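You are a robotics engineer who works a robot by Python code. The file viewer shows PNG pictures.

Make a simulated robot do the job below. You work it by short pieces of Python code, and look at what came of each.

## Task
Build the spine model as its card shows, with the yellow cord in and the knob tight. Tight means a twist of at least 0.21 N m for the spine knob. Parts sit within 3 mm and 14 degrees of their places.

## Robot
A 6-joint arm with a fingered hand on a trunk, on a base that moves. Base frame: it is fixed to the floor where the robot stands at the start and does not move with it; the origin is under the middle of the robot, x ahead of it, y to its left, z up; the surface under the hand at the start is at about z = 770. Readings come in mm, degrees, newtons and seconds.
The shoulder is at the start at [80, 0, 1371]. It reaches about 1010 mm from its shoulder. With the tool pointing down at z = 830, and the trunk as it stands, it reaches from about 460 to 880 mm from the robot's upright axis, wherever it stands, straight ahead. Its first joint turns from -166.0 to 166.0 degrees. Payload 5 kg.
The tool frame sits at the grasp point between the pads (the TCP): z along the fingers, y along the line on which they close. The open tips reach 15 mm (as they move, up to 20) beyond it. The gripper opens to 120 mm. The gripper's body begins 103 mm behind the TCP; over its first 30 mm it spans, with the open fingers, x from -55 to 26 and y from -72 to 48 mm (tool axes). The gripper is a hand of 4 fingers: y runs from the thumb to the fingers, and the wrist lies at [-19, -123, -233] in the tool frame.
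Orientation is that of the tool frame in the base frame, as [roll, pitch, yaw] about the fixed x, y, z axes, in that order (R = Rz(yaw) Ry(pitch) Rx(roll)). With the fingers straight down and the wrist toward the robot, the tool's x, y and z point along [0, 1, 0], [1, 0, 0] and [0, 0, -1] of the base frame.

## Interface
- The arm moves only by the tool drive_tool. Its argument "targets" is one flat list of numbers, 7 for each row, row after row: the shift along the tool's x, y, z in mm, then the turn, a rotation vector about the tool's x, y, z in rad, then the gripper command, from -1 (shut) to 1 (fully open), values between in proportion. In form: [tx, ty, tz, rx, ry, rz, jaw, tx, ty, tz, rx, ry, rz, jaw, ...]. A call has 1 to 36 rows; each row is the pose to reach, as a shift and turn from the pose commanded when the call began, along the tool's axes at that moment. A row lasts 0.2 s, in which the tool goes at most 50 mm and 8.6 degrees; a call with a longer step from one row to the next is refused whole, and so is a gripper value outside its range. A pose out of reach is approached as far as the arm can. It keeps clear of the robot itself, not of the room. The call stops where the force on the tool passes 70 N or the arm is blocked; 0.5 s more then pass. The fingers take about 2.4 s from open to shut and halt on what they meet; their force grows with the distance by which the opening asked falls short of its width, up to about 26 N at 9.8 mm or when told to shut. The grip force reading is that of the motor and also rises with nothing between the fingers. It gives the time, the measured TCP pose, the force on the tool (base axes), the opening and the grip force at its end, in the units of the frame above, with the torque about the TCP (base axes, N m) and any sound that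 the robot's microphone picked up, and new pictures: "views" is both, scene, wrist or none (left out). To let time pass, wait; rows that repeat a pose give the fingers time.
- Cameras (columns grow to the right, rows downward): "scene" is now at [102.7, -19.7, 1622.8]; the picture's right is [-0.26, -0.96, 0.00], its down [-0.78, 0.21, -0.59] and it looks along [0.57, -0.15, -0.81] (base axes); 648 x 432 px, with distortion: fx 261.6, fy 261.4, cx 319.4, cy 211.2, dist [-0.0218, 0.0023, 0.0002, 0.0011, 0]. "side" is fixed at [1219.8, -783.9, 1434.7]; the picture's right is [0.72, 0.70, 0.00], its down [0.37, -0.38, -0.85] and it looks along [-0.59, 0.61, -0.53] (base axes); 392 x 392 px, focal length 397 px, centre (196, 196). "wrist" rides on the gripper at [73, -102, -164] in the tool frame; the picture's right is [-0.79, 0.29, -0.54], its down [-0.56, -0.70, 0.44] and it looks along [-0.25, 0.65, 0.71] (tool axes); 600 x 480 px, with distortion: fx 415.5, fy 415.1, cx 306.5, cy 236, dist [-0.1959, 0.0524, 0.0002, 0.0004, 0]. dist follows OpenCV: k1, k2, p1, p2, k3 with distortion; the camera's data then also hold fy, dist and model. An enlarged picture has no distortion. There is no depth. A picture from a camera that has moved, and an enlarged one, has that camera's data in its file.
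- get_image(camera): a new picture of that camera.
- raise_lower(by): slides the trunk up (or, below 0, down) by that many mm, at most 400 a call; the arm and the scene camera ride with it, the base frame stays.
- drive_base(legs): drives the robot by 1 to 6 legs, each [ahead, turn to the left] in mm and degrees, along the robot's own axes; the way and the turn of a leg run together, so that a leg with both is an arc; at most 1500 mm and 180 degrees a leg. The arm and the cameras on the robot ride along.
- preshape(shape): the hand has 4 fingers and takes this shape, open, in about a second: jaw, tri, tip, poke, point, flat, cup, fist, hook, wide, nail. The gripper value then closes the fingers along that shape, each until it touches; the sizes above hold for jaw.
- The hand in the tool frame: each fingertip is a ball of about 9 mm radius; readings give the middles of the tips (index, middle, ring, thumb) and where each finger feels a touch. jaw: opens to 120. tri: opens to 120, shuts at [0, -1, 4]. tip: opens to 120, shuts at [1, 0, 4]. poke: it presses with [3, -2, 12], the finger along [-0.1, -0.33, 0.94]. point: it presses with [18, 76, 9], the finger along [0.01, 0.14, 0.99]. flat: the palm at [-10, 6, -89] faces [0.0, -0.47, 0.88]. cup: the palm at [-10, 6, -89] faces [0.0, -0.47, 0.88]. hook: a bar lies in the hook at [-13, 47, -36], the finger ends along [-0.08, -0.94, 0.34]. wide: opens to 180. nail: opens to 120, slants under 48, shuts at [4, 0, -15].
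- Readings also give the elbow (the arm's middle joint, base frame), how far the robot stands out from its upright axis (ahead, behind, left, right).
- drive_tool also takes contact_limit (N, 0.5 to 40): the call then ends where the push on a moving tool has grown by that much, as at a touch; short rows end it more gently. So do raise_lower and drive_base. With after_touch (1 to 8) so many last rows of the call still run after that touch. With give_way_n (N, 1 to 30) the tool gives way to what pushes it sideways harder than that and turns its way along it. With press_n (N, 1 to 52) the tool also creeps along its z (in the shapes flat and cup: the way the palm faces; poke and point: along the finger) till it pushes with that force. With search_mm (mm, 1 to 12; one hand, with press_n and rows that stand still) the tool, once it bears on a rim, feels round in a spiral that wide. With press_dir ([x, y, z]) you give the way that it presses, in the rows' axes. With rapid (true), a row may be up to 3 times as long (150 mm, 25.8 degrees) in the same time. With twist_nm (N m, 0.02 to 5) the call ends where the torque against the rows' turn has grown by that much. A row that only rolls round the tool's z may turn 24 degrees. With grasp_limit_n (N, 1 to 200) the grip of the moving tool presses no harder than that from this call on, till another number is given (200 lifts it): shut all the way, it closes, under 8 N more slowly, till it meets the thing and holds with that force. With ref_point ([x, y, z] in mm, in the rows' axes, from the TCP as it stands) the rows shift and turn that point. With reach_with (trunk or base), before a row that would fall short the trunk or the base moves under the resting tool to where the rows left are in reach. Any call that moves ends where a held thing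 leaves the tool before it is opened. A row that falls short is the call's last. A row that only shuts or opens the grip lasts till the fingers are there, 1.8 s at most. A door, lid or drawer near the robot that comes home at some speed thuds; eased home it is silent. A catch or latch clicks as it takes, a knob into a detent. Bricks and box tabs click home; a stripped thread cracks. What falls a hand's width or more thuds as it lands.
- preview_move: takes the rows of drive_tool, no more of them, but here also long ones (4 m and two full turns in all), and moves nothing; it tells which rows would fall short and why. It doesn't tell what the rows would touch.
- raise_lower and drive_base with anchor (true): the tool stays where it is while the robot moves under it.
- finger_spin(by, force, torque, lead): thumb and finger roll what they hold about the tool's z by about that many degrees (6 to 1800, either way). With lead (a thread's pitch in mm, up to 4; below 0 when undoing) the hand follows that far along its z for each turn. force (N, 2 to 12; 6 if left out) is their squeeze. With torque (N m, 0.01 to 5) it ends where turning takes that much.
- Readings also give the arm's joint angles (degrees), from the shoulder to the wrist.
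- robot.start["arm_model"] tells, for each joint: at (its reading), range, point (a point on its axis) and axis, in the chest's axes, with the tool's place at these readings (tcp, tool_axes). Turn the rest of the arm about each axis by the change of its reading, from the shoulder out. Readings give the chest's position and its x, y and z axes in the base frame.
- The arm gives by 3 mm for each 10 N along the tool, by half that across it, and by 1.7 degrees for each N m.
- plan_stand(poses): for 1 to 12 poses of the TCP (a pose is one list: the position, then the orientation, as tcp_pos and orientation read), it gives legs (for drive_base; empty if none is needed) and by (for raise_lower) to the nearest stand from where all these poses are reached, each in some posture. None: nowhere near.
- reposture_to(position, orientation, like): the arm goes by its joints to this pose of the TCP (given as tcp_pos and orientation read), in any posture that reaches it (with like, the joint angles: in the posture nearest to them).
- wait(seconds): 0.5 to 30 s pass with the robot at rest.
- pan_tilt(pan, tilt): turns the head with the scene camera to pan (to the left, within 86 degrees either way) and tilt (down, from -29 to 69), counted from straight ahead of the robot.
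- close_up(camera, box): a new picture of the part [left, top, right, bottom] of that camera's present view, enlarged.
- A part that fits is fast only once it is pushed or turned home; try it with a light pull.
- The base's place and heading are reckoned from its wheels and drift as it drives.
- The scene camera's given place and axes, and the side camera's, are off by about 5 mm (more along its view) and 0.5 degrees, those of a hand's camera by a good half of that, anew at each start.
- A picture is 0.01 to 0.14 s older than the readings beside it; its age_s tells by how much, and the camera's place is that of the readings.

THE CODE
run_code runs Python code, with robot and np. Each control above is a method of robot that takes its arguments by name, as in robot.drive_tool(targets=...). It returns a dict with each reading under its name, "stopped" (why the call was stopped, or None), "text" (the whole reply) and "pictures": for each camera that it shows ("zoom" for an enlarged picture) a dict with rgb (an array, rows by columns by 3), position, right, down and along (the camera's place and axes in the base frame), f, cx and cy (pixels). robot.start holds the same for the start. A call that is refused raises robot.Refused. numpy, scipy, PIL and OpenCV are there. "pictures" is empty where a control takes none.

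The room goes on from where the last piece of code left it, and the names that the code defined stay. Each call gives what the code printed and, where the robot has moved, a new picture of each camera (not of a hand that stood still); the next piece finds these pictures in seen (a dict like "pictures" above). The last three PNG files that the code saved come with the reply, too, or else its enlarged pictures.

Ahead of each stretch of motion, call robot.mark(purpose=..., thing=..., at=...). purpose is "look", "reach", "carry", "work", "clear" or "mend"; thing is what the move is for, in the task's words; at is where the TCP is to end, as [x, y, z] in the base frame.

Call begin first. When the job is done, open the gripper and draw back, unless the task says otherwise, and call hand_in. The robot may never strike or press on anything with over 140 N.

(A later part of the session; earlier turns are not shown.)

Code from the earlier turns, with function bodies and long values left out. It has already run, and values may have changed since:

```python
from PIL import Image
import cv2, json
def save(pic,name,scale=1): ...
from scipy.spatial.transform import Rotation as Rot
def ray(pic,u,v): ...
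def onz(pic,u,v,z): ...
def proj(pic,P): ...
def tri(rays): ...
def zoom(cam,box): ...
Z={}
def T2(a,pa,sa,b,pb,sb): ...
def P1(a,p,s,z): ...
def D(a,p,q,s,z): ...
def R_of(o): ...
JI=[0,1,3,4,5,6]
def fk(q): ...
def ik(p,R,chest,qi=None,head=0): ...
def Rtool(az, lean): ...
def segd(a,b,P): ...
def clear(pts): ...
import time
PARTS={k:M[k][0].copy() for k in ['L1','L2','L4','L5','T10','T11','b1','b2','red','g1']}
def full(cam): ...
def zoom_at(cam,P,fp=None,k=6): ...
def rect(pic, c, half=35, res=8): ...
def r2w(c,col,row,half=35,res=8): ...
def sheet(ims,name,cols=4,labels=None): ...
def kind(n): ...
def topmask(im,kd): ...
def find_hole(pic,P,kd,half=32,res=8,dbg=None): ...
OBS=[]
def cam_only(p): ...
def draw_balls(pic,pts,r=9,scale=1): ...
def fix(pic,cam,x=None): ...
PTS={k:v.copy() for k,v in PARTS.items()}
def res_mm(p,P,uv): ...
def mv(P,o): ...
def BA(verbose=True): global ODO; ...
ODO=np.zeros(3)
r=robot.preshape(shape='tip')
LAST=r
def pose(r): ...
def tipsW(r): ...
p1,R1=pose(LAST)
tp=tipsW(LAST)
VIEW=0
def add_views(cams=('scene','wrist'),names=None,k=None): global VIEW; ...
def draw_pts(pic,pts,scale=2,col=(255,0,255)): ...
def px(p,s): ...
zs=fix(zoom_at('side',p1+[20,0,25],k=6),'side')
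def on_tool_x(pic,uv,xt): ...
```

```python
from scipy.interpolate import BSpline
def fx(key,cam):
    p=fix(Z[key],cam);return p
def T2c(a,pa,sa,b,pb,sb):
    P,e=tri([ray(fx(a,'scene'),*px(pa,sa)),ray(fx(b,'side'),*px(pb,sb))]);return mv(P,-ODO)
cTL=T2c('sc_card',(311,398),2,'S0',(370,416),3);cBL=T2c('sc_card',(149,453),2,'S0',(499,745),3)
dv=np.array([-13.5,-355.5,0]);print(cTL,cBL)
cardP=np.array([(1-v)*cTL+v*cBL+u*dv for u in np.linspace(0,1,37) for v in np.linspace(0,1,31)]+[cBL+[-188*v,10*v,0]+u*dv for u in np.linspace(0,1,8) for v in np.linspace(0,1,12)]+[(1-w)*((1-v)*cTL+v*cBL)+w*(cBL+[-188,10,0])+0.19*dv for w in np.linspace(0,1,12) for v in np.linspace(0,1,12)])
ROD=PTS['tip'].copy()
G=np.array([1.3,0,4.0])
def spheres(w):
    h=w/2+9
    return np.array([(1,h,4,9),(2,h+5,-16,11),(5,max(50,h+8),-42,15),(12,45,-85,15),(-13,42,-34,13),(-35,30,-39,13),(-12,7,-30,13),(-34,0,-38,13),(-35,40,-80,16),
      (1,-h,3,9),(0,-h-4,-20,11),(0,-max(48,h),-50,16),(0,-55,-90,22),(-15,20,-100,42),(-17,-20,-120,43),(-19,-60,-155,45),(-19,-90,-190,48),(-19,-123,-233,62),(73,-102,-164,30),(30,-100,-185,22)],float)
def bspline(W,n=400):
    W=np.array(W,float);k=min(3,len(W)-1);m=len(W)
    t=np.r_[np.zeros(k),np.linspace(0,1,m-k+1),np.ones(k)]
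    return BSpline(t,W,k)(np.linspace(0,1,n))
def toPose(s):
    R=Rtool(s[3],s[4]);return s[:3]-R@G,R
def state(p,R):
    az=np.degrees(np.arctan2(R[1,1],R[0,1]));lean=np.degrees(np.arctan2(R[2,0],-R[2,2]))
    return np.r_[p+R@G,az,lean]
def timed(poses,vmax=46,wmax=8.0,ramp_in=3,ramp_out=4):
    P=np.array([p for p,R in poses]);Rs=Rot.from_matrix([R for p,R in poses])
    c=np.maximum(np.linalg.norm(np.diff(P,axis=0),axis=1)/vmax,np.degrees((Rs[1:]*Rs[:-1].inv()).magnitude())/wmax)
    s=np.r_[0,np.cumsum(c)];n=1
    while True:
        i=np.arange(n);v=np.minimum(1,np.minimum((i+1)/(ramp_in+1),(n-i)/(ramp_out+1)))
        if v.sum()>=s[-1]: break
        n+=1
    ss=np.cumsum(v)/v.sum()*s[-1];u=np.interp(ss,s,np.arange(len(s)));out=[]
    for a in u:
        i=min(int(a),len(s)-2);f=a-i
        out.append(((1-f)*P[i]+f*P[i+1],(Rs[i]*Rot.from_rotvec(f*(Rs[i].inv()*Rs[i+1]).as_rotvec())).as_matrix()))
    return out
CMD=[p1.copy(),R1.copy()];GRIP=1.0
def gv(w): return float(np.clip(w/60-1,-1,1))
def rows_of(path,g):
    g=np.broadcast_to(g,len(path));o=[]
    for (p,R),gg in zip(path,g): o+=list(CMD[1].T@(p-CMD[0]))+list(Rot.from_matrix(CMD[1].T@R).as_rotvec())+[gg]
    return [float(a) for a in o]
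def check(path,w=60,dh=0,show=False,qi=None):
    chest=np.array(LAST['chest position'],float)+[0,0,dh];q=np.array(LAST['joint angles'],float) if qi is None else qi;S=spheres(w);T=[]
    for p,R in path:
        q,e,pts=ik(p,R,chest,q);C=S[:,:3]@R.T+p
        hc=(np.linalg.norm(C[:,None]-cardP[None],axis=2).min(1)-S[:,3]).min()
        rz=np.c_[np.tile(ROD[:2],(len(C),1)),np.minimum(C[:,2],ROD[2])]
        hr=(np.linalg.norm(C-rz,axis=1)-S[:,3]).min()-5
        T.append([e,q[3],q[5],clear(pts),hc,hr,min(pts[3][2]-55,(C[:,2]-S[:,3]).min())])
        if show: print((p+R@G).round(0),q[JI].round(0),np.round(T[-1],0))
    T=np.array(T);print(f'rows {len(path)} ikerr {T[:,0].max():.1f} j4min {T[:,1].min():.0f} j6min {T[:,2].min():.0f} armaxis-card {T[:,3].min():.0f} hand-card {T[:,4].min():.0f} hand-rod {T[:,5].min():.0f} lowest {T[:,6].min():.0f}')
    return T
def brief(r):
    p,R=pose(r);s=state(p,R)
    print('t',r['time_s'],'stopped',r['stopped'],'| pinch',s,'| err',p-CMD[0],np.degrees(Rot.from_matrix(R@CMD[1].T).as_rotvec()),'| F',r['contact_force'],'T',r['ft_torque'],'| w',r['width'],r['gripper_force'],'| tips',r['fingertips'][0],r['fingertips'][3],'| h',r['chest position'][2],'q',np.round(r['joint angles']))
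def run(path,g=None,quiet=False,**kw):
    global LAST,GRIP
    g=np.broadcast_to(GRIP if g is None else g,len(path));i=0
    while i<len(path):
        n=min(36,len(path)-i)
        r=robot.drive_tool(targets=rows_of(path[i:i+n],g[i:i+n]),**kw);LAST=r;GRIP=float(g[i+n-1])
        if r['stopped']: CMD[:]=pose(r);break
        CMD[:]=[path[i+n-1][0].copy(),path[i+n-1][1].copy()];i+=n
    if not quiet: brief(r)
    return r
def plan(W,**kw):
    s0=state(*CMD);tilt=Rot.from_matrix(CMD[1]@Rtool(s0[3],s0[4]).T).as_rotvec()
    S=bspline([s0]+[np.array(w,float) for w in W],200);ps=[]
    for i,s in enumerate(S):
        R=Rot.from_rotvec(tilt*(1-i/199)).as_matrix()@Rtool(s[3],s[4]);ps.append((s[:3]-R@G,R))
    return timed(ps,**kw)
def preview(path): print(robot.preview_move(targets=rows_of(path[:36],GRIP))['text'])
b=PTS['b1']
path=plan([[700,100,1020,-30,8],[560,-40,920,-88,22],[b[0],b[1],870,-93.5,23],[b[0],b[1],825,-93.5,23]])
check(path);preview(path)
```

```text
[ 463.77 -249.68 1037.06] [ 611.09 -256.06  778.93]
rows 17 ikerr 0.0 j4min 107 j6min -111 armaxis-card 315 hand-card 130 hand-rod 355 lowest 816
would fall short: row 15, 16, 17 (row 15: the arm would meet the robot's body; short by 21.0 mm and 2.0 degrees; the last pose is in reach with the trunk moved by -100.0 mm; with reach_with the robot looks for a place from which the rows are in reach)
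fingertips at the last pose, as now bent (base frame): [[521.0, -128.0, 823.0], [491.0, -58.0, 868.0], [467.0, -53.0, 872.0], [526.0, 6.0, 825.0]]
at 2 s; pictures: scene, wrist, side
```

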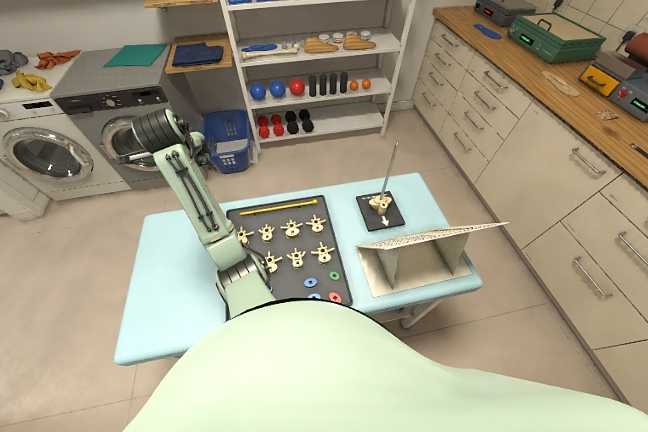

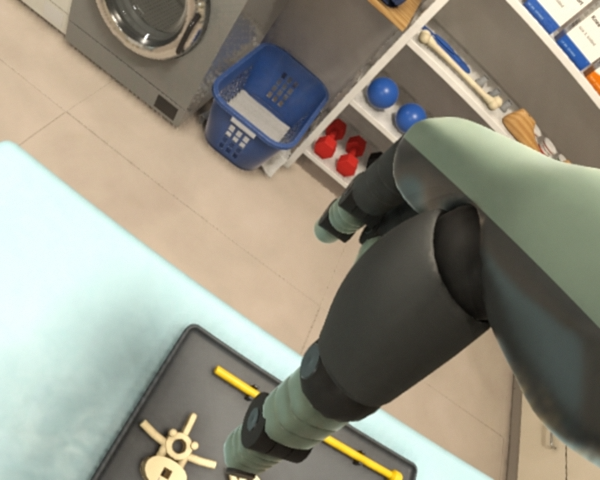

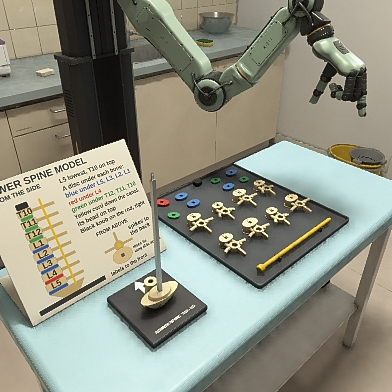

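```python
import re
def pv(s,dh=0,dx=0,dy=0):
    s=np.array(s,float)+[dx,dy,-dh,0,0]
    s0=state(*CMD);mid=(s0+s)/2;mid[0]=max(mid[0],650)
    t=robot.preview_move(targets=rows_of([toPose(mid),toPose(s)],GRIP))['text'].split('\n')[0]
    return t
chest=np.array(LAST['chest position'],float)
t=time.time()
for n,az in [('b1',-93.5),('b3',-93.5),('b2',-93.5),('b4',-93.5)]:
  for dh in (-100,0,100,180):
    s=np.r_[PTS[n][:2],790,az,23];q,e,pts=ik(*toPose(s),chest+[0,0,dh])
    print(n,dh,q[JI].round(0),round(e,1),'elbow',(pts[3]-chest-[0,0,dh]).round(0),pv(s,dh)[:150])
print(time.time()-t)
```

```text
b1 -100 [ -16.  -16.  135.  -44. -106.   99.] 0.0 elbow [   8.  -21. -402.] every row is in reach
b1 0 [-16. -20. 121. -42. -93. 112.] 0.0 elbow [ -16.  -28. -396.] would fall short: row 2 (row 2: the arm would meet the robot's body; short by 47.0 mm and 9.0 degrees; the last pose is in reach with the trunk moved 
b1 100 [-16. -19. 103. -43. -81. 123.] 0.0 elbow [ -10.  -26. -398.] would fall short: row 2 (row 2: the arm would meet the robot's body; short by 69.0 mm and 12.0 degrees; the last pose is in reach with the trunk moved
b1 180 [-16. -15.  86. -45. -71. 133.] 0.0 elbow [  14.  -19. -403.] every row is in reach
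b3 -100 [ -40.   -8.  126.  -49. -115.  116.] 24.3 elbow [  65.  -13. -408.] would fall short: row 2 (row 2: joint 5 at its end (1 is at the shoulder); short by 75.0 mm and 21.0 degrees; the last pose is in reach with the trunk
b3 0 [ -41.   -7.  110.  -44. -111.  129.] 0.0 elbow [  69.  -10. -409.] every row is in reach
b3 100 [-41.  -7.  93. -41. -99. 141.] 0.0 elbow [  71.   -7. -409.] every row is in reach
b3 180 [-41.  -4.  76. -40. -88. 150.] 0.0 elbow [  90.    9. -409.] every row is in reach
b2 -100 [ -21.  -24.  141.  -45. -107.  105.] 0.0 elbow [ -42.  -47. -388.] would fall short: row 2 (row 2: the arm would meet the robot's body; short by 63.0 mm and 13.0 degrees; no clear posture reaches the last pose from he
b2 0 [-21. -27. 125. -43. -94. 118.] 0.0 elbow [ -61.  -54. -380.] would fall short: row 2 (row 2: the arm would meet the robot's body; short by 116.0 mm and 21.0 degrees; no clear posture reaches the last pose from h
b2 100 [-21. -25. 107. -43. -82. 129.] 0.0 elbow [ -51.  -51. -384.] would fall short: row 2 (row 2: the arm would meet the robot's body; short by 156.0 mm and 25.0 degrees; the last pose is in reach with the trunk move
b2 180 [-21. -21.  91. -45. -73. 138.] 0.0 elbow [ -26.  -41. -393.] would fall short: row 2 (row 2: the arm would meet the robot's body; short by 170.0 mm and 26.0 degrees; the last pose is in reach with the trunk move
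b4 -100 [ -55.  -11.  127.  -46. -115.  130.] 58.9 elbow [  57.  -33. -407.] would fall short: row 2 (row 2: joint 5 at its end (1 is at the shoulder); short by 164.0 mm and 40.0 degrees; the last pose is in reach with the trun
b4 0 [ -56.   -7.  109.  -41. -115.  142.] 21.7 elbow [  72.  -12. -409.] would fall short: row 2 (row 2: joint 5 at its end (1 is at the shoulder); short by 71.0 mm and 15.0 degrees; the last pose is in reach with the trunk
b4 100 [ -57.   -4.   90.  -37. -109.  153.] 0.0 elbow [  87.   11. -409.] every row is in reach
b4 180 [-57.   0.  72. -35. -97. 162.] 0.0 elbow [ 101.   33. -407.] every row is in reach
5.549779176712036
at 2 s; pictures: scene, wrist, side
```

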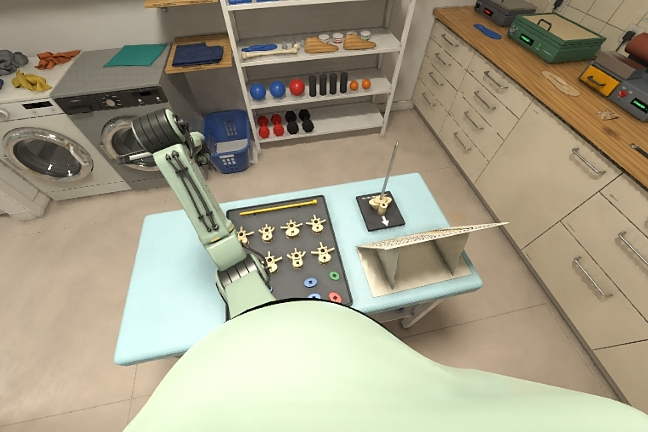

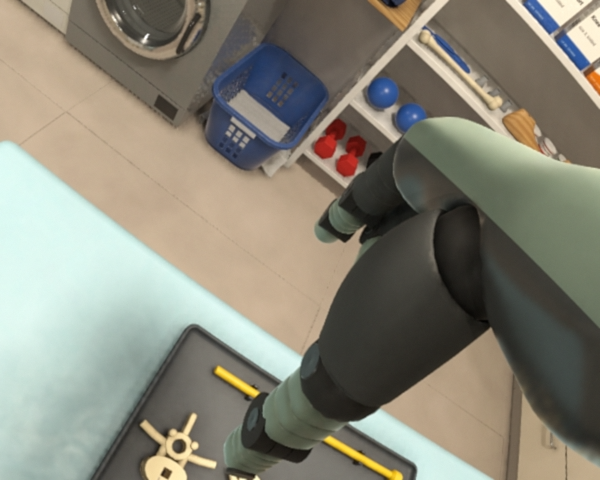

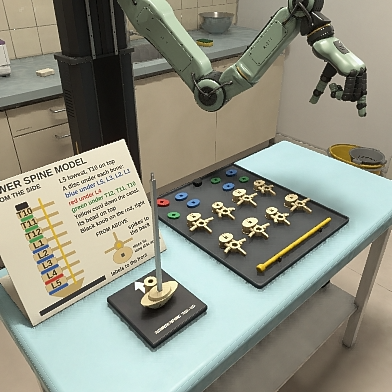

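```python
YAW={n:86.5 for n in PARTS};YAW['red']=34.4;YAW['g1']=41.5   # azimuth of the long axis
def feas(s,hs=range(1270,1561,30)):
    out=[];q=None
    for h in hs:
        q,e,pts=ik(*toPose(np.array(s,float)),np.array([chest[0],chest[1],h]),qi=np.array([0,10,0,80,-40*np.sign(-s[3]),-100,-s[3]]))
        ex=pts[3][0]-chest[0]
        if e<0.1 and ex>10 and q[5]>-113.5 and q[3]>18: out.append((h,int(q[5]),int(ex),int(clear(pts))))
    return out
def show(n,s):
    o=feas(s);print(n,s[3:], (o[0],o[-1]) if o else None)
for n in ['b1','b2','b3','b4','red','g1','g2','g3']:
    for az in (YAW[n]-180+8,YAW[n]-180,YAW[n]-190,YAW[n]-200,YAW[n],YAW[n]-10):
        show(n,np.r_[PTS[n][:2],800,az,23 if n[0]!='g' else 12])
for az in (-120,-90,-60,0,60,90): show('knob',np.r_[452,26,800,az,0])
for z in (843,950,1135):
    for az in (-84,-94,-104,-114): show(f'rod{z}',np.r_[ROD[:2],z,az,23])
```

```text
b1 [-85.5  23. ] None
b1 [-93.5  23. ] ((1270, -107, 12, 318), (1270, -107, 12, 318))
b1 [-103.5   23. ] ((1300, -111, 28, 326), (1540, -81, 32, 321))
b1 [-113.5   23. ] ((1360, -111, 41, 326), (1540, -89, 58, 323))
b1 [86.5 23. ] ((1480, -112, 216, 115), (1540, -101, 243, 122))
b1 [76.5 23. ] ((1480, -109, 198, 94), (1540, -99, 221, 100))
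b2 [-85.5  23. ] None
b2 [-93.5  23. ] None
b2 [-103.5   23. ] None
b2 [-113.5   23. ] ((1540, -91, 15, 336), (1540, -91, 15, 336))
b2 [86.5 23. ] ((1510, -111, 173, 95), (1540, -106, 185, 97))
b2 [76.5 23. ] ((1510, -108, 158, 72), (1540, -103, 168, 73))
b3 [-85.5  23. ] ((1330, -111, 58, 371), (1540, -85, 66, 374))
b3 [-93.5  23. ] ((1390, -109, 68, 372), (1540, -90, 83, 376))
b3 [-103.5   23. ] ((1420, -112, 89, 369), (1540, -96, 106, 377))
b3 [-113.5   23. ] ((1480, -109, 115, 368), (1540, -100, 129, 379))
b3 [86.5 23. ] ((1420, -112, 193, 219), (1540, -94, 226, 224))
b3 [76.5 23. ] ((1390, -111, 170, 204), (1540, -91, 199, 208))
b4 [-85.5  23. ] ((1420, -111, 72, 369), (1540, -96, 84, 384))
b4 [-93.5  23. ] ((1450, -112, 85, 373), (1540, -99, 96, 389))
b4 [-103.5   23. ] ((1480, -113, 103, 380), (1540, -103, 113, 395))
b4 [-113.5   23. ] ((1510, -111, 124, 391), (1510, -111, 124, 391))
b4 [86.5 23. ] ((1390, -110, 140, 272), (1540, -90, 164, 272))
b4 [76.5 23. ] ((1330, -112, 125, 263), (1540, -86, 138, 261))
red [-137.6   23. ] ((1420, -113, 21, 286), (1540, -97, 44, 285))
red [-145.6   23. ] ((1480, -109, 49, 279), (1540, -101, 65, 279))
red [-155.6   23. ] ((1510, -109, 82, 270), (1540, -105, 91, 270))
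red [-165.6   23. ] ((1510, -113, 106, 258), (1510, -113, 106, 258))
red [34.4 23. ] ((1420, -110, 94, 52), (1540, -94, 109, 52))
red [24.4 23. ] ((1360, -112, 82, 79), (1540, -90, 92, 79))
g1 [-130.5   12. ] ((1420, -111, 102, 243), (1540, -95, 118, 243))
g1 [-138.5   12. ] ((1450, -112, 121, 239), (1540, -98, 138, 240))
g1 [-148.5   12. ] ((1480, -112, 147, 233), (1540, -102, 162, 235))
g1 [-158.5   12. ] ((1510, -110, 175, 225), (1540, -105, 185, 227))
g1 [41.5 12. ] ((1360, -110, 129, 4), (1540, -86, 137, 4))
g1 [31.5 12. ] ((1300, -113, 125, 11), (1540, -82, 119, 11))
g2 [-85.5  12. ] ((1420, -111, 46, 371), (1540, -95, 58, 378))
g2 [-93.5  12. ] ((1450, -112, 60, 370), (1540, -99, 71, 378))
g2 [-103.5   12. ] ((1480, -112, 78, 370), (1540, -103, 88, 378))
g2 [-113.5   12. ] ((1510, -112, 99, 372), (1540, -107, 105, 377))
g2 [86.5 12. ] ((1390, -112, 95, 217), (1540, -92, 108, 217))
g2 [76.5 12. ] ((1360, -111, 79, 206), (1540, -87, 87, 206))
g3 [-85.5  12. ] ((1420, -112, 113, 372), (1540, -95, 126, 387))
g3 [-93.5  12. ] ((1450, -112, 127, 373), (1540, -98, 141, 390))
g3 [-103.5   12. ] ((1480, -112, 148, 378), (1540, -102, 160, 394))
g3 [-113.5   12. ] ((1510, -110, 172, 387), (1540, -104, 180, 398))
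g3 [86.5 12. ] ((1330, -112, 168, 272), (1540, -84, 174, 273))
g3 [76.5 12. ] ((1300, -111, 156, 267), (1540, -79, 148, 266))
knob [-120    0] ((1540, -110, 89, 346), (1540, -110, 89, 346))
knob [-90   0] ((1450, -112, 32, 356), (1540, -100, 44, 360))
knob [-60   0] None
knob [0 0] None
knob [60  0] ((1300, -109, 11, 168), (1300, -109, 11, 168))
knob [90  0] ((1420, -109, 41, 152), (1540, -93, 53, 152))
rod843 [-84.  23.] ((1270, -79, 258, 42), (1540, -35, 261, 98))
rod843 [-94.  23.] ((1270, -82, 269, 61), (1540, -40, 276, 116))
rod843 [-104.   23.] ((1270, -86, 283, 79), (1540, -46, 300, 139))
rod843 [-114.   23.] ((1270, -91, 301, 94), (1540, -50, 342, 173))
rod950 [-84.  23.] ((1270, -93, 294, 54), (1540, -55, 236, 142))
rod950 [-94.  23.] ((1270, -95, 306, 72), (1540, -59, 248, 152))
rod950 [-104.   23.] ((1270, -98, 319, 88), (1540, -64, 265, 166))
rod950 [-114.   23.] ((1270, -102, 334, 102), (1540, -70, 286, 182))
rod1135 [-84.  23.] ((1270, -113, 370, 62), (1540, -82, 264, 214))
rod1135 [-94.  23.] ((1300, -111, 370, 85), (1540, -85, 275, 218))
rod1135 [-104.   23.] ((1330, -111, 370, 109), (1540, -89, 289, 224))
rod1135 [-114.   23.] ((1330, -113, 382, 123), (1540, -93, 307, 232))
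at 2 s; pictures: none, as the robot has not moved
```

```python
b=PTS['b1'];AZ=-102.5
path=plan([[700,100,1020,-30,8],[570,-40,910,-95,21],[b[0],b[1],865,AZ,23],[b[0],b[1],822,AZ,23]])
check(path);preview(path+[toPose(np.r_[b[:2],789,AZ,23])])
t=robot.preview_move(targets=rows_of(path+[toPose(np.r_[b[:2],789,AZ,23])],GRIP))['text']
if t.startswith('every'):
    robot.mark(purpose='reach',thing='blue disc under L5',at=[float(a) for a in toPose(np.r_[b[:2],790,AZ,23])[0]])
    r=run(path,np.interp(np.arange(len(path)),[0,len(path)-5],[1,gv(62)]));print(r['text'])
```

```text
rows 18 ikerr 0.0 j4min 107 j6min -111 armaxis-card 321 hand-card 135 hand-rod 357 lowest 813
every row is in reach
fingertips at the last pose, as now bent (base frame): [[511.0, -127.0, 787.0], [492.0, -53.0, 832.0], [470.0, -44.0, 836.0], [537.0, 5.0, 789.0]]
t 6.4 stopped None | pinch [ 522.11  -64.79  821.44 -102.48   23.3 ] | err [-0.73 -0.84 -0.57] [ 0.2  -0.35  0.02] | F [-0.8, 0.0, 0.0] T [-0.01, -0.02, -0.01] | w 61.7 0.1 | tips [0.0, 39.6, 5.0] [-0.4, -40.8, 2.8] | h 1369.8 q [ -18.  -16.    0.  123.  -44. -104.  116.]
time_s: 6.4
tcp_pos: [519.4, -64.2, 824.6]
orientation: [-179.7, -23.3, -12.6]
contact_force: [-0.8, 0.0, 0.0]
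ft_torque: [-0.01, -0.02, -0.01]
width: 61.7
gripper_force: 0.1
shape: tip
fingertips: [[0.0, 39.6, 5.0], [-11.7, -4.2, -54.9], [-32.5, -7.9, -65.5], [-0.4, -40.8, 2.8]]
joint angles: [-17.8, -15.6, 0.0, 122.6, -44.2, -103.8, 115.7]
elbow: [117.4, -22.5, 968.7]
joints allow a turn about the tool's z of: [20.0, 0.0]
trunk travel left (down, up): [-650.0, 190.0]
robot x, y, heading: [108.5, 0.9, -0.1]
stands out: [452.0, 296.0, 338.0, 338.0]
chest position: [107.8, -1.1, 1369.8]
chest axes: [[1.0, -0.0017, 0.0001], [0.0017, 1.0, 0.0], [-0.0001, 0.0, 1.0]]
head pan, tilt: [-15.3, 54.0]
at 6 s; pictures: scene, wrist, side
```

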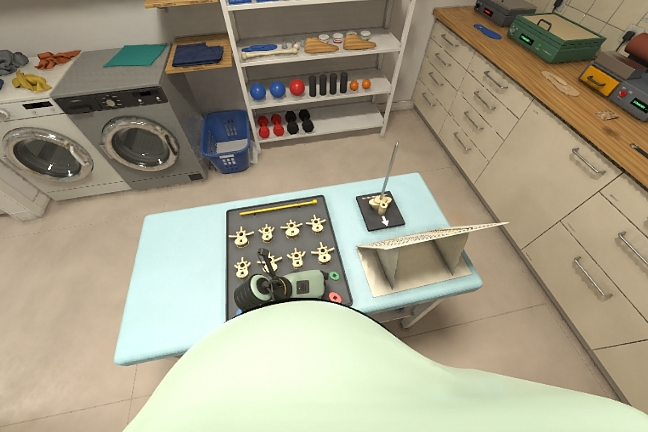

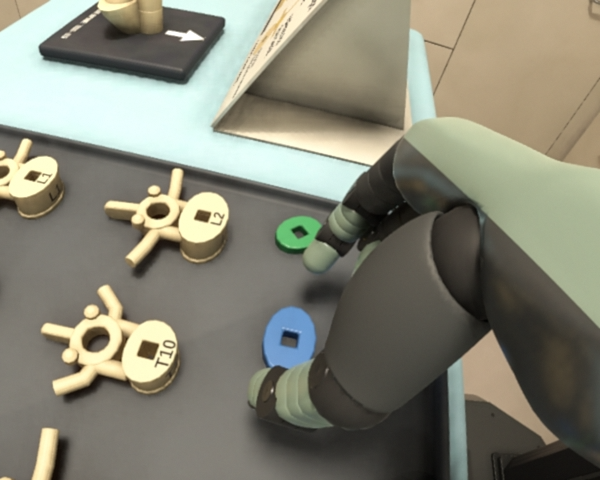

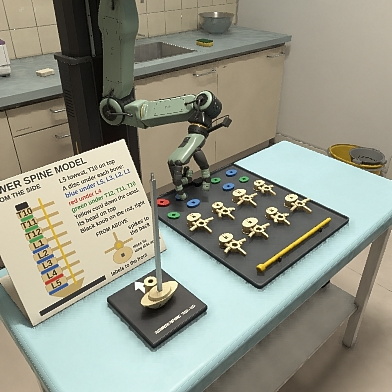

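```python
add_views()
tp=tipsW(LAST)
zs0=zoom_at('side',(tp[0]+tp[3])/2-[0,0,5],k=6);Z['sd_h3']=zs0
zw=zoom('wrist',[230,215,380,435]);Z['w_h3']=zw
BA()
zs=fix(zs0,'side');Image.fromarray(draw_balls(zs,[mv(tp[0],ODO),mv(tp[3],ODO)],scale=3)).save('a.png')
Image.fromarray(draw_balls(fix(zw,'wrist'),tp[[0,3]],scale=2)).save('b.png')
```

```text
scene L1 [-0.08  0.38  0.  ] -3.5 9.57
scene L2 [0.06 0.11 0.  ] -3.9 9.61
scene L5 [0.07 0.21 0.  ] -3.5 9.57
scene T10 [ 0.06 -0.07  0.  ] -3.5 9.54
scene T11 [-0.09  0.11  0.  ] -3.7 9.48
scene red [ 0.07 -0.15  0.  ] 34.2 10.78
scene g1 [0.03 0.06 0.  ] 41.3 10.61
scene T12 [ 1.14 -1.56  0.  ] -3.8 9.62
scene L3 [-0.54  0.34  0.  ] -4.0 9.56
wrist L1 [-7.12 -1.66  0.  ] -3.5 9.15
wrist L2 [-5.31 -1.5   0.  ] -3.6 9.18
wrist T10 [-5.32 -2.86  0.  ] -3.6 9.18
wrist b1 [-4.07 -2.24  0.  ] -3.9 9.91
wrist g1 [-4.38 -1.32  0.  ] 41.0 9.77
rms 0.5577363983308451 odo [ 2.23 -0.19  0.12]
scene [-3.89 -1.69 -8.27 -0.44 -0.19  0.13] [2.51 2.14 1.74 0.13 0.14 0.08]
side [ 0.52 -2.73 -6.43 -0.2   0.27  0.25] [1.91 2.71 3.45 0.14 0.1  0.12]
wrist [ 1.36  2.66 -3.92 -0.24 -0.01 -0.03] [0.9  0.91 0.99 0.13 0.16 0.1 ]
L1 [ 710.73 -143.25  799.62] [0.6  1.01 1.18]
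L2 [ 585.63 -134.43  800.75] [0.48 1.07 1.25]
L4 [598.82  53.48 802.31] [0.5  0.66 1.24]
L5 [717.23 -49.07 802.64] [0.52 0.77 1.16]
T10 [592.79 -40.56 797.88] [0.45 0.82 1.25]
T11 [724.5   44.77 798.33] [0.5  0.58 1.17]
b1 [518.69 -66.74 786.44] [0.51 0.96 1.37]
b2 [464.95 -64.73 786.45] [0.66 1.05 1.38]
red [ 447.52 -130.24  786.47] [0.66 1.21 1.38]
g1 [ 520.46 -150.4   784.2 ] [0.52 1.17 1.35]
b3 [533.52  81.07 786.44] [0.89 1.01 1.38]
b4 [480.5  160.36 786.44] [1.15 1.18 1.38]
g2 [475.05  85.79 784.2 ] [1.13 1.21 1.37]
g3 [538.6  156.39 784.2 ] [1.12 1.23 1.37]
T12 [605.45 147.44 799.05] [0.54 0.52 1.19]
L3 [730.54 138.66 801.11] [0.51 0.45 1.16]
tip [ 751.2  -407.79 1112.47] [1.19 1.77 0.93]
canal [ 719.67 -405.95  836.17] [0.99 1.76 1.26]
arrow [ 654.59 -401.52  789.  ] [0.93 1.79 1.4 ]
at 6 s; pictures: a.png, b.png
```

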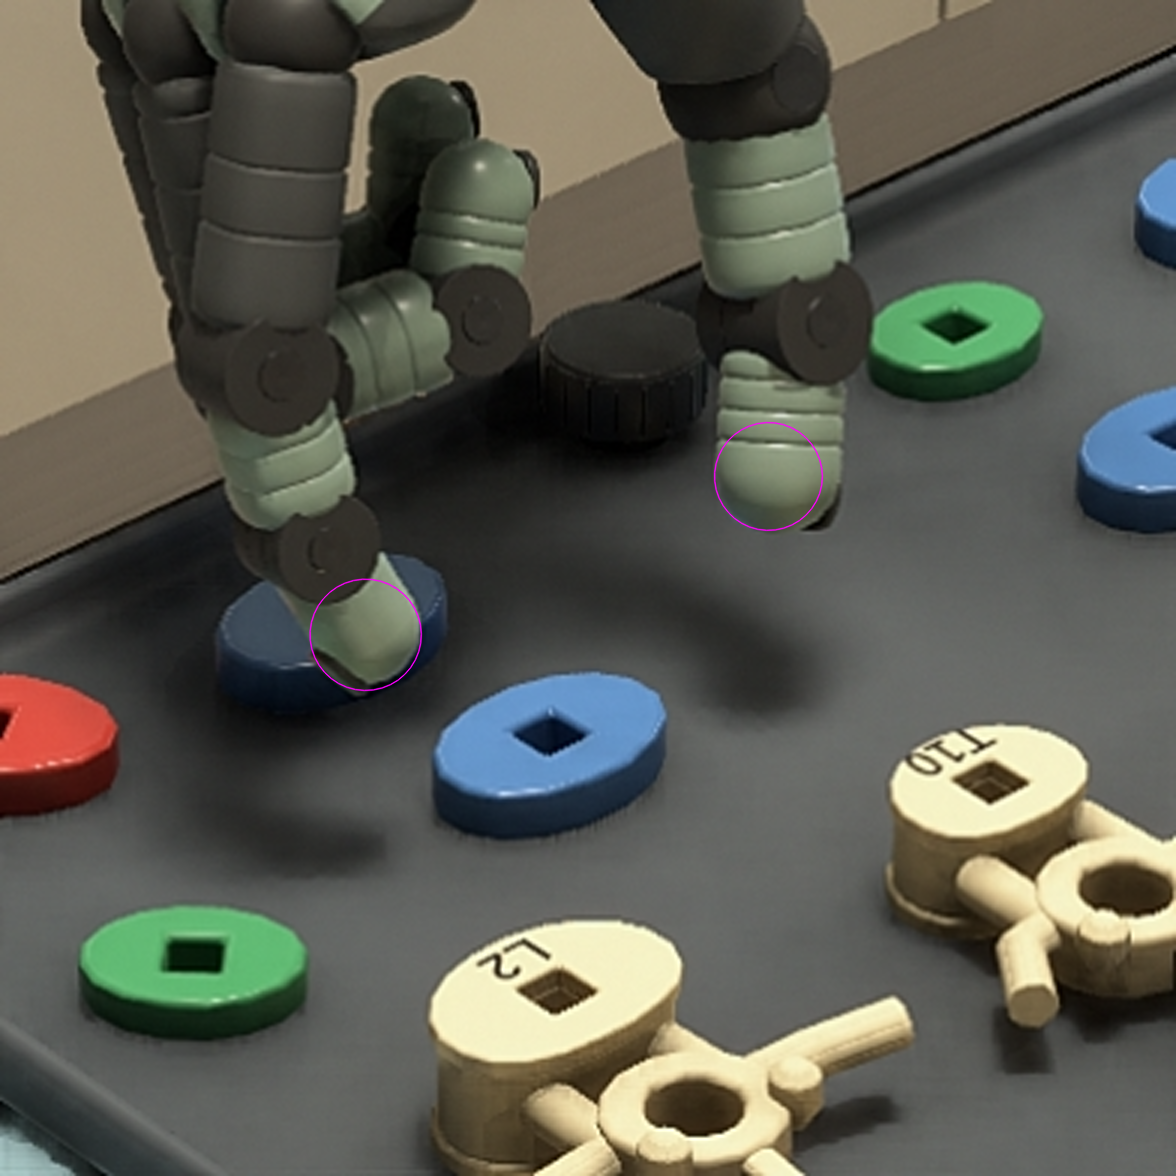

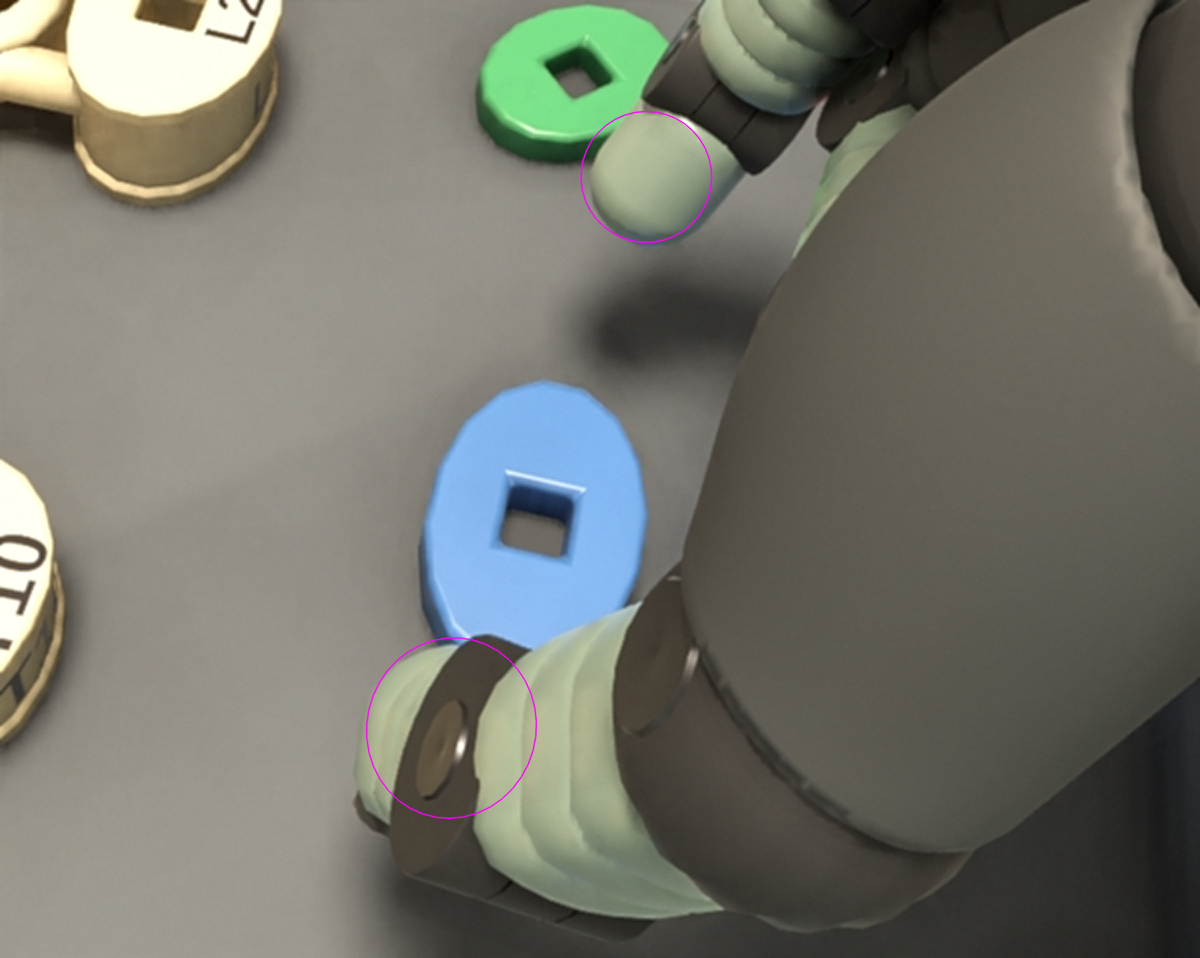

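```python
ROLL=1.8
_Rtool=Rtool
RX=Rot.from_euler('x',-ROLL,degrees=True).as_matrix()
def Rtool(az,lean): return _Rtool(az,lean)@RX
G=np.array([0,-0.5,4.0])
def state(p,R):
    Q=R@RX.T
    az=np.degrees(np.arctan2(Q[1,1],Q[0,1]));lean=np.degrees(np.arctan2(Q[2,0],-Q[2,2]))
    return np.r_[p+R@G,az,lean]
def meas(): return state(*pose(LAST))
err=meas()-state(*CMD);print(err)
b=PTS['b1'];tgt=np.r_[b[:2]-err[:2],792,AZ,23]
path=plan([np.r_[tgt[:2],808,AZ,23],tgt],vmax=6,ramp_in=1,ramp_out=1)+[toPose(np.r_[tgt[:2],z,AZ,23]) for z in np.arange(791,781.9,-1)]
preview(path)
r=run(path,gv(58),contact_limit=2.0);print(r['text']);print(tipsW(r))
save(zoom_at('side',b,k=6),'a.png',3)
```

```text
[-0.71 -0.83 -0.56  0.03  0.3 ]
every row is in reach
fingertips at the last pose, as now bent (base frame): [[512.0, -106.0, 781.0], [489.0, -54.0, 830.0], [467.0, -44.0, 831.0], [530.0, -27.0, 781.0]]
t 9.1 stopped stopped in row 10: the force on the tool changed by as much as was asked; the commanded pose now lies on the row's line, as far along as the tool got | pinch [ 521.23  -65.54  788.91 -102.2    23.2 ] | err [0. 0. 0.] [0. 0. 0.] | F [0.0, -0.2, 1.2] T [0.01, 0.02, 0.0] | w 57.2 0.0 | tips [0.4, 37.8, 4.5] [0.1, -39.2, 2.6] | h 1369.8 q [ -18.  -16.    0.  117.  -45. -101.  120.]
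time_s: 9.1
tcp_pos: [519.6, -65.6, 792.6]
orientation: [178.7, -23.2, -12.4]
contact_force: [0.0, -0.2, 1.2]
ft_torque: [0.01, 0.02, 0.0]
width: 57.2
gripper_force: 0.0
shape: tip
fingertips: [[0.4, 37.8, 4.5], [-12.1, -4.4, -56.4], [-33.5, -7.6, -66.4], [0.1, -39.2, 2.6]]
joint angles: [-18.4, -15.8, 0.0, 117.0, -44.8, -100.9, 119.7]
elbow: [116.3, -24.0, 968.8]
joints allow a turn about the tool's z of: [30.0, 0.0]
trunk travel left (down, up): [-650.0, 190.0]
robot x, y, heading: [108.5, 0.9, -0.1]
stands out: [455.0, 296.0, 338.0, 338.0]
chest position: [107.7, -1.1, 1369.8]
chest axes: [[1.0, -0.0017, 0.0001], [0.0017, 1.0, 0.0], [-0.0001, 0.0, 1.0]]
head pan, tilt: [-15.3, 54.0]
stopped in row 10: the force on the tool changed by as much as was asked; the commanded pose now lies on the row's line, as far along as the tool got
[[ 513.22 -103.    789.41]
 [ 488.3   -52.9   839.57]
 [ 466.01  -44.5   840.26]
 [ 529.43  -27.7   789.43]]
at 9 s; pictures: scene, wrist, side, a.png
```

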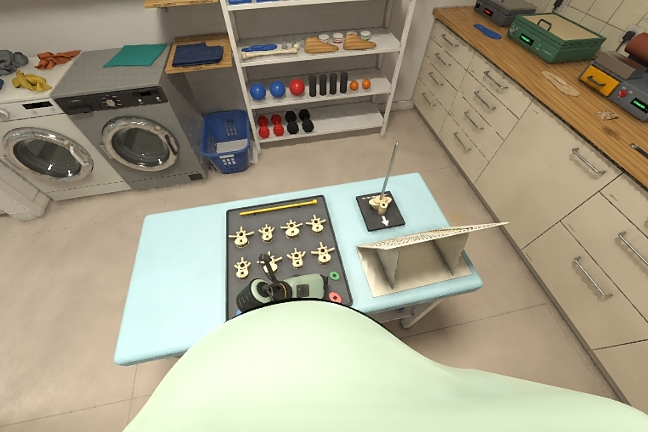

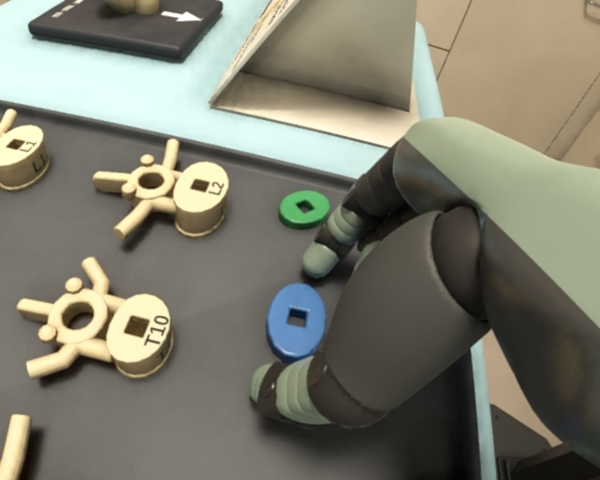

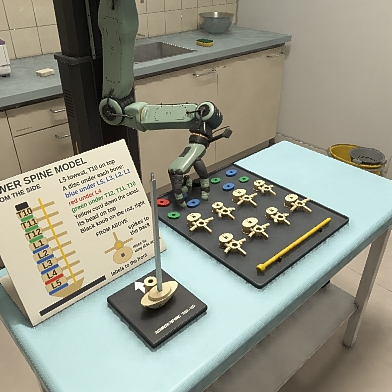

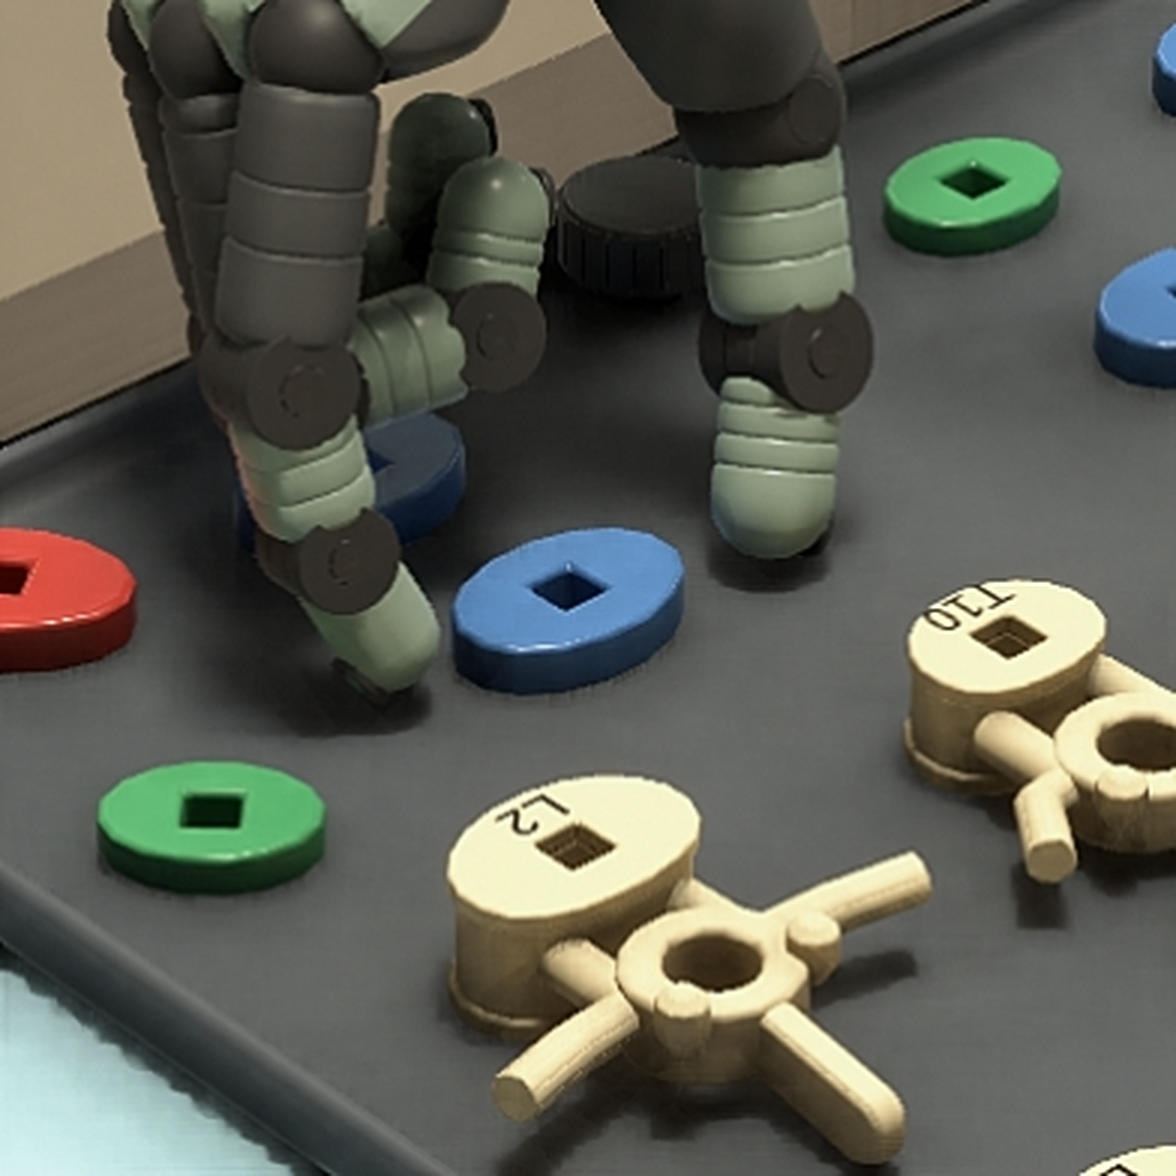

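```python
add_views(cams=('wrist',));tp=tipsW(LAST)
zs0=zoom_at('side',PTS['b1'],k=6);zw=zoom('wrist',[240,230,370,420])
BA()
Image.fromarray(draw_balls(fix(zs0,'side'),[mv(tp[0],ODO),mv(tp[3],ODO)],scale=3)[350:800,250:950]).resize((1400,900),Image.LANCZOS).save('a.png')
Image.fromarray(draw_balls(fix(zw,'wrist'),tp[[0,3]],scale=2)).save('b.png')
print(tp[[0,3]].mean(0)-PTS['b1'])
```

```text
wrist L1 [ 2.45 -1.28  0.  ] -3.9 9.35
wrist L2 [ 1.76 -0.94  0.  ] -3.7 9.33
wrist T10 [ 1.79 -0.49  0.  ] -3.4 9.46
wrist b1 [ 1.66 -0.39  0.  ] -4.1 10.23
wrist g1 [ 1.47 -0.88  0.  ] 40.8 10.11
rms 0.8959679556874491 odo [ 1.77 -0.09  0.12]
scene [-4.71 -2.85 -5.54 -0.49 -0.22  0.14] [2.57 2.27 1.74 0.14 0.15 0.08]
side [ 1.81 -3.21 -2.07 -0.15  0.26  0.27] [2.01 2.85 3.3  0.14 0.1  0.12]
wrist [ 1.53  3.3  -3.64 -0.18 -0.05 -0.01] [0.95 0.92 1.   0.14 0.17 0.11]
L1 [ 710.8  -141.88  800.96] [0.64 1.   1.13]
L2 [ 586.22 -133.12  802.13] [0.57 1.06 1.18]
L4 [599.35  54.02 803.73] [0.55 0.67 1.18]
L5 [717.36 -48.05 803.85] [0.55 0.77 1.11]
T10 [593.33 -39.67 799.37] [0.52 0.81 1.2 ]
T11 [724.54  45.4  799.68] [0.52 0.59 1.13]
b1 [519.5  -65.74 788.02] [0.6  0.96 1.3 ]
b2 [466.01 -63.74 788.04] [0.73 1.05 1.3 ]
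red [ 448.64 -128.98  788.05] [0.73 1.2  1.31]
g1 [ 521.31 -149.04  785.69] [0.63 1.16 1.28]
b3 [534.34  81.49 788.02] [0.91 1.04 1.31]
b4 [481.44 160.56 788.02] [1.17 1.22 1.31]
g2 [475.92  86.39 785.69] [1.16 1.25 1.29]
g3 [539.27 156.67 785.69] [1.14 1.28 1.29]
T12 [605.96 147.67 800.43] [0.58 0.55 1.13]
L3 [730.55 138.93 802.43] [0.52 0.48 1.12]
tip [ 751.35 -405.5  1112.37] [1.25 1.72 0.97]
canal [ 719.78 -403.53  837.18] [1.04 1.71 1.23]
arrow [ 654.91 -399.11  790.27] [1.   1.73 1.35]
[1.83 0.4  1.4 ]
at 9 s; pictures: a.png, b.png
```

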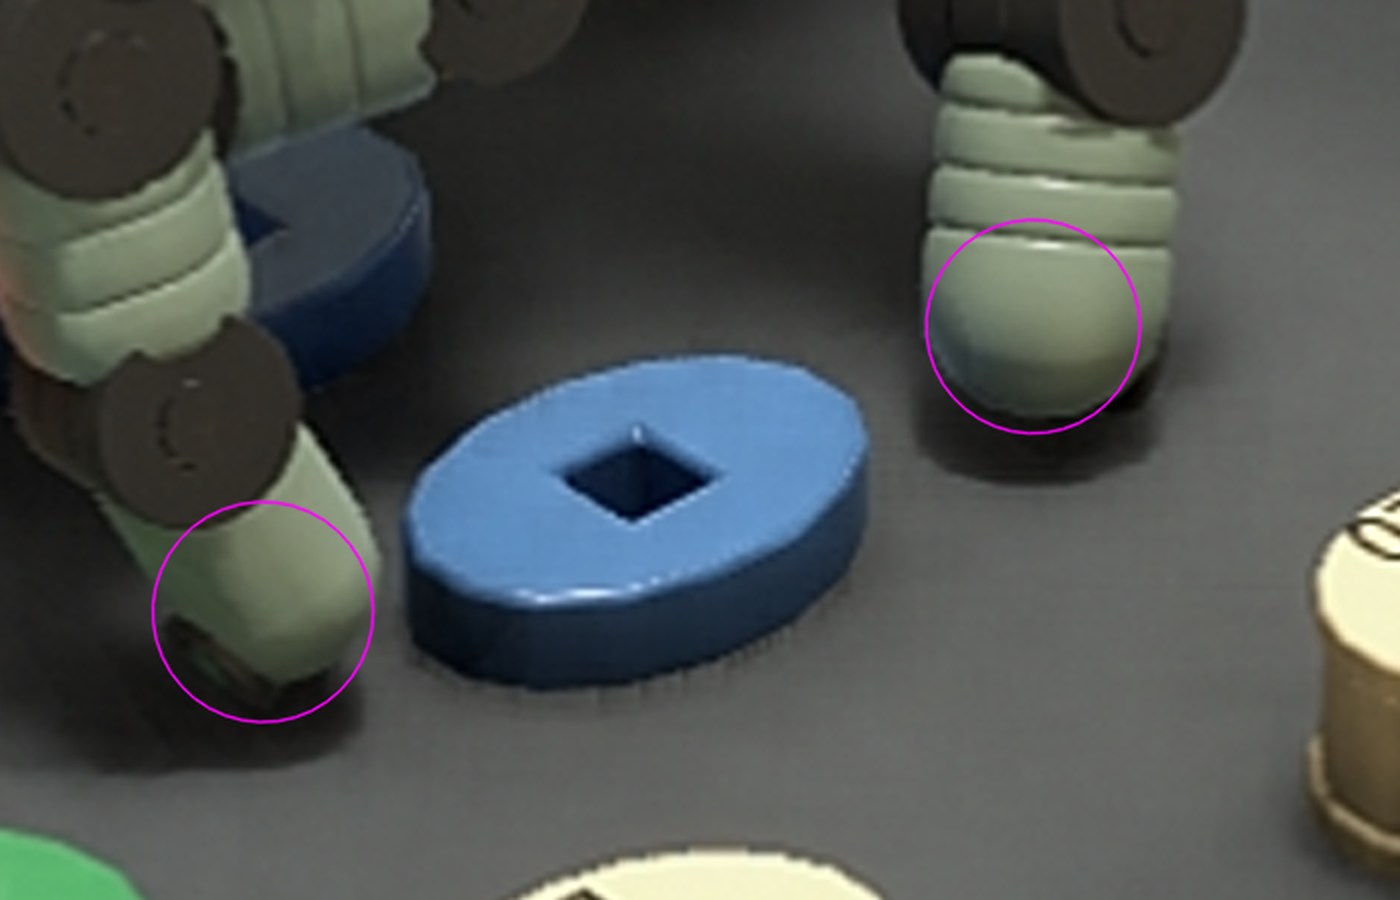

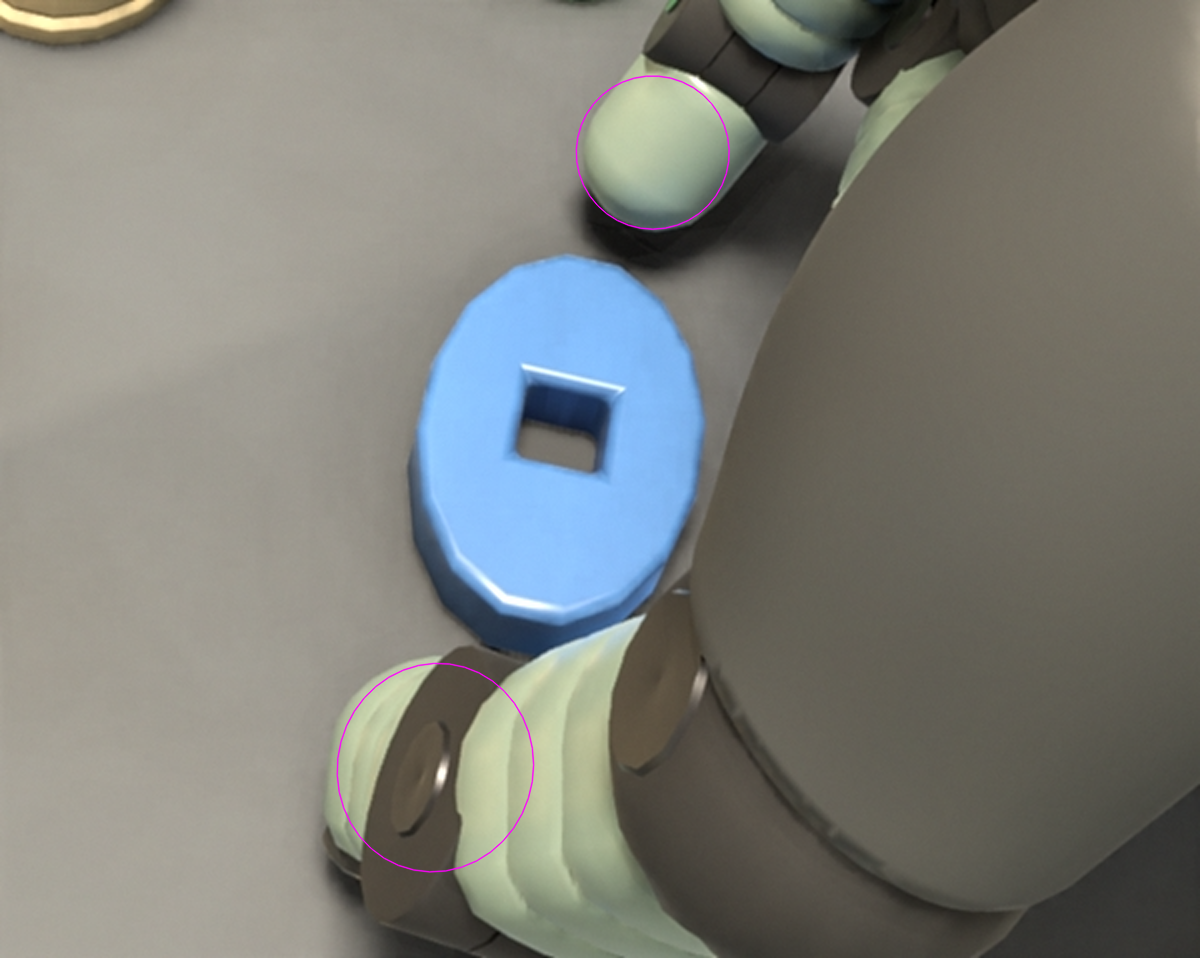

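```python
robot.mark(purpose='carry',thing='blue disc under L5',at=[float(ROD[0]),float(ROD[1]),848.])
hold=[(CMD[0].copy(),CMD[1].copy())]
r=run(hold,-1,grasp_limit_n=7);print(r['text'])
tp=tipsW(LAST)
zs0=zoom_at('side',PTS['b1'],k=6);zw=zoom('wrist',[240,230,370,420])
Image.fromarray(draw_balls(fix(zs0,'side'),[mv(tp[0],ODO),mv(tp[3],ODO)],scale=3)[350:800,250:950]).resize((1400,900),Image.LANCZOS).save('a.png')
Image.fromarray(draw_balls(fix(zw,'wrist'),tp[[0,3]],scale=2)).save('b.png')
```

```text
t 10.8 stopped None | pinch [ 521.23  -65.54  789.21 -102.2    23.2 ] | err [0.  0.  0.3] [0. 0. 0.] | F [0.0, 0.5, 1.6] T [-0.01, 0.01, 0.0] | w 37.1 4.8 | tips [1.0, 26.2, 5.0] [-0.2, -29.5, 2.3] | h 1369.8 q [ -18.  -16.    0.  117.  -45. -101.  120.]
time_s: 10.8
tcp_pos: [519.6, -65.6, 792.9]
orientation: [178.7, -23.2, -12.4]
contact_force: [0.0, 0.5, 1.6]
mean force: [0.02, 0.23, 0.67]
ft_torque: [-0.01, 0.01, 0.0]
width: 37.1
gripper_force: 4.8
shape: tip
fingertips: [[1.0, 26.2, 5.0], [-10.5, -4.2, -62.0], [-32.6, -7.7, -71.4], [-0.2, -29.5, 2.3]]
touch: [[0.3, 20.9, 7.7], -, -, [-1.7, -23.3, 6.0]]
joint angles: [-18.4, -15.8, 0.0, 117.0, -44.9, -100.9, 119.7]
elbow: [116.3, -24.0, 968.8]
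joints allow a turn about the tool's z of: [30.0, 0.0]
trunk travel left (down, up): [-650.0, 190.0]
robot x, y, heading: [108.5, 0.9, -0.1]
stands out: [455.0, 296.0, 338.0, 338.0]
chest position: [107.8, -1.1, 1369.8]
chest axes: [[1.0, -0.0017, 0.0001], [0.0017, 1.0, 0.0], [-0.0001, 0.0, 1.0]]
head pan, tilt: [-15.3, 54.0]
at 11 s; pictures: scene, wrist, side, a.png, b.png
```

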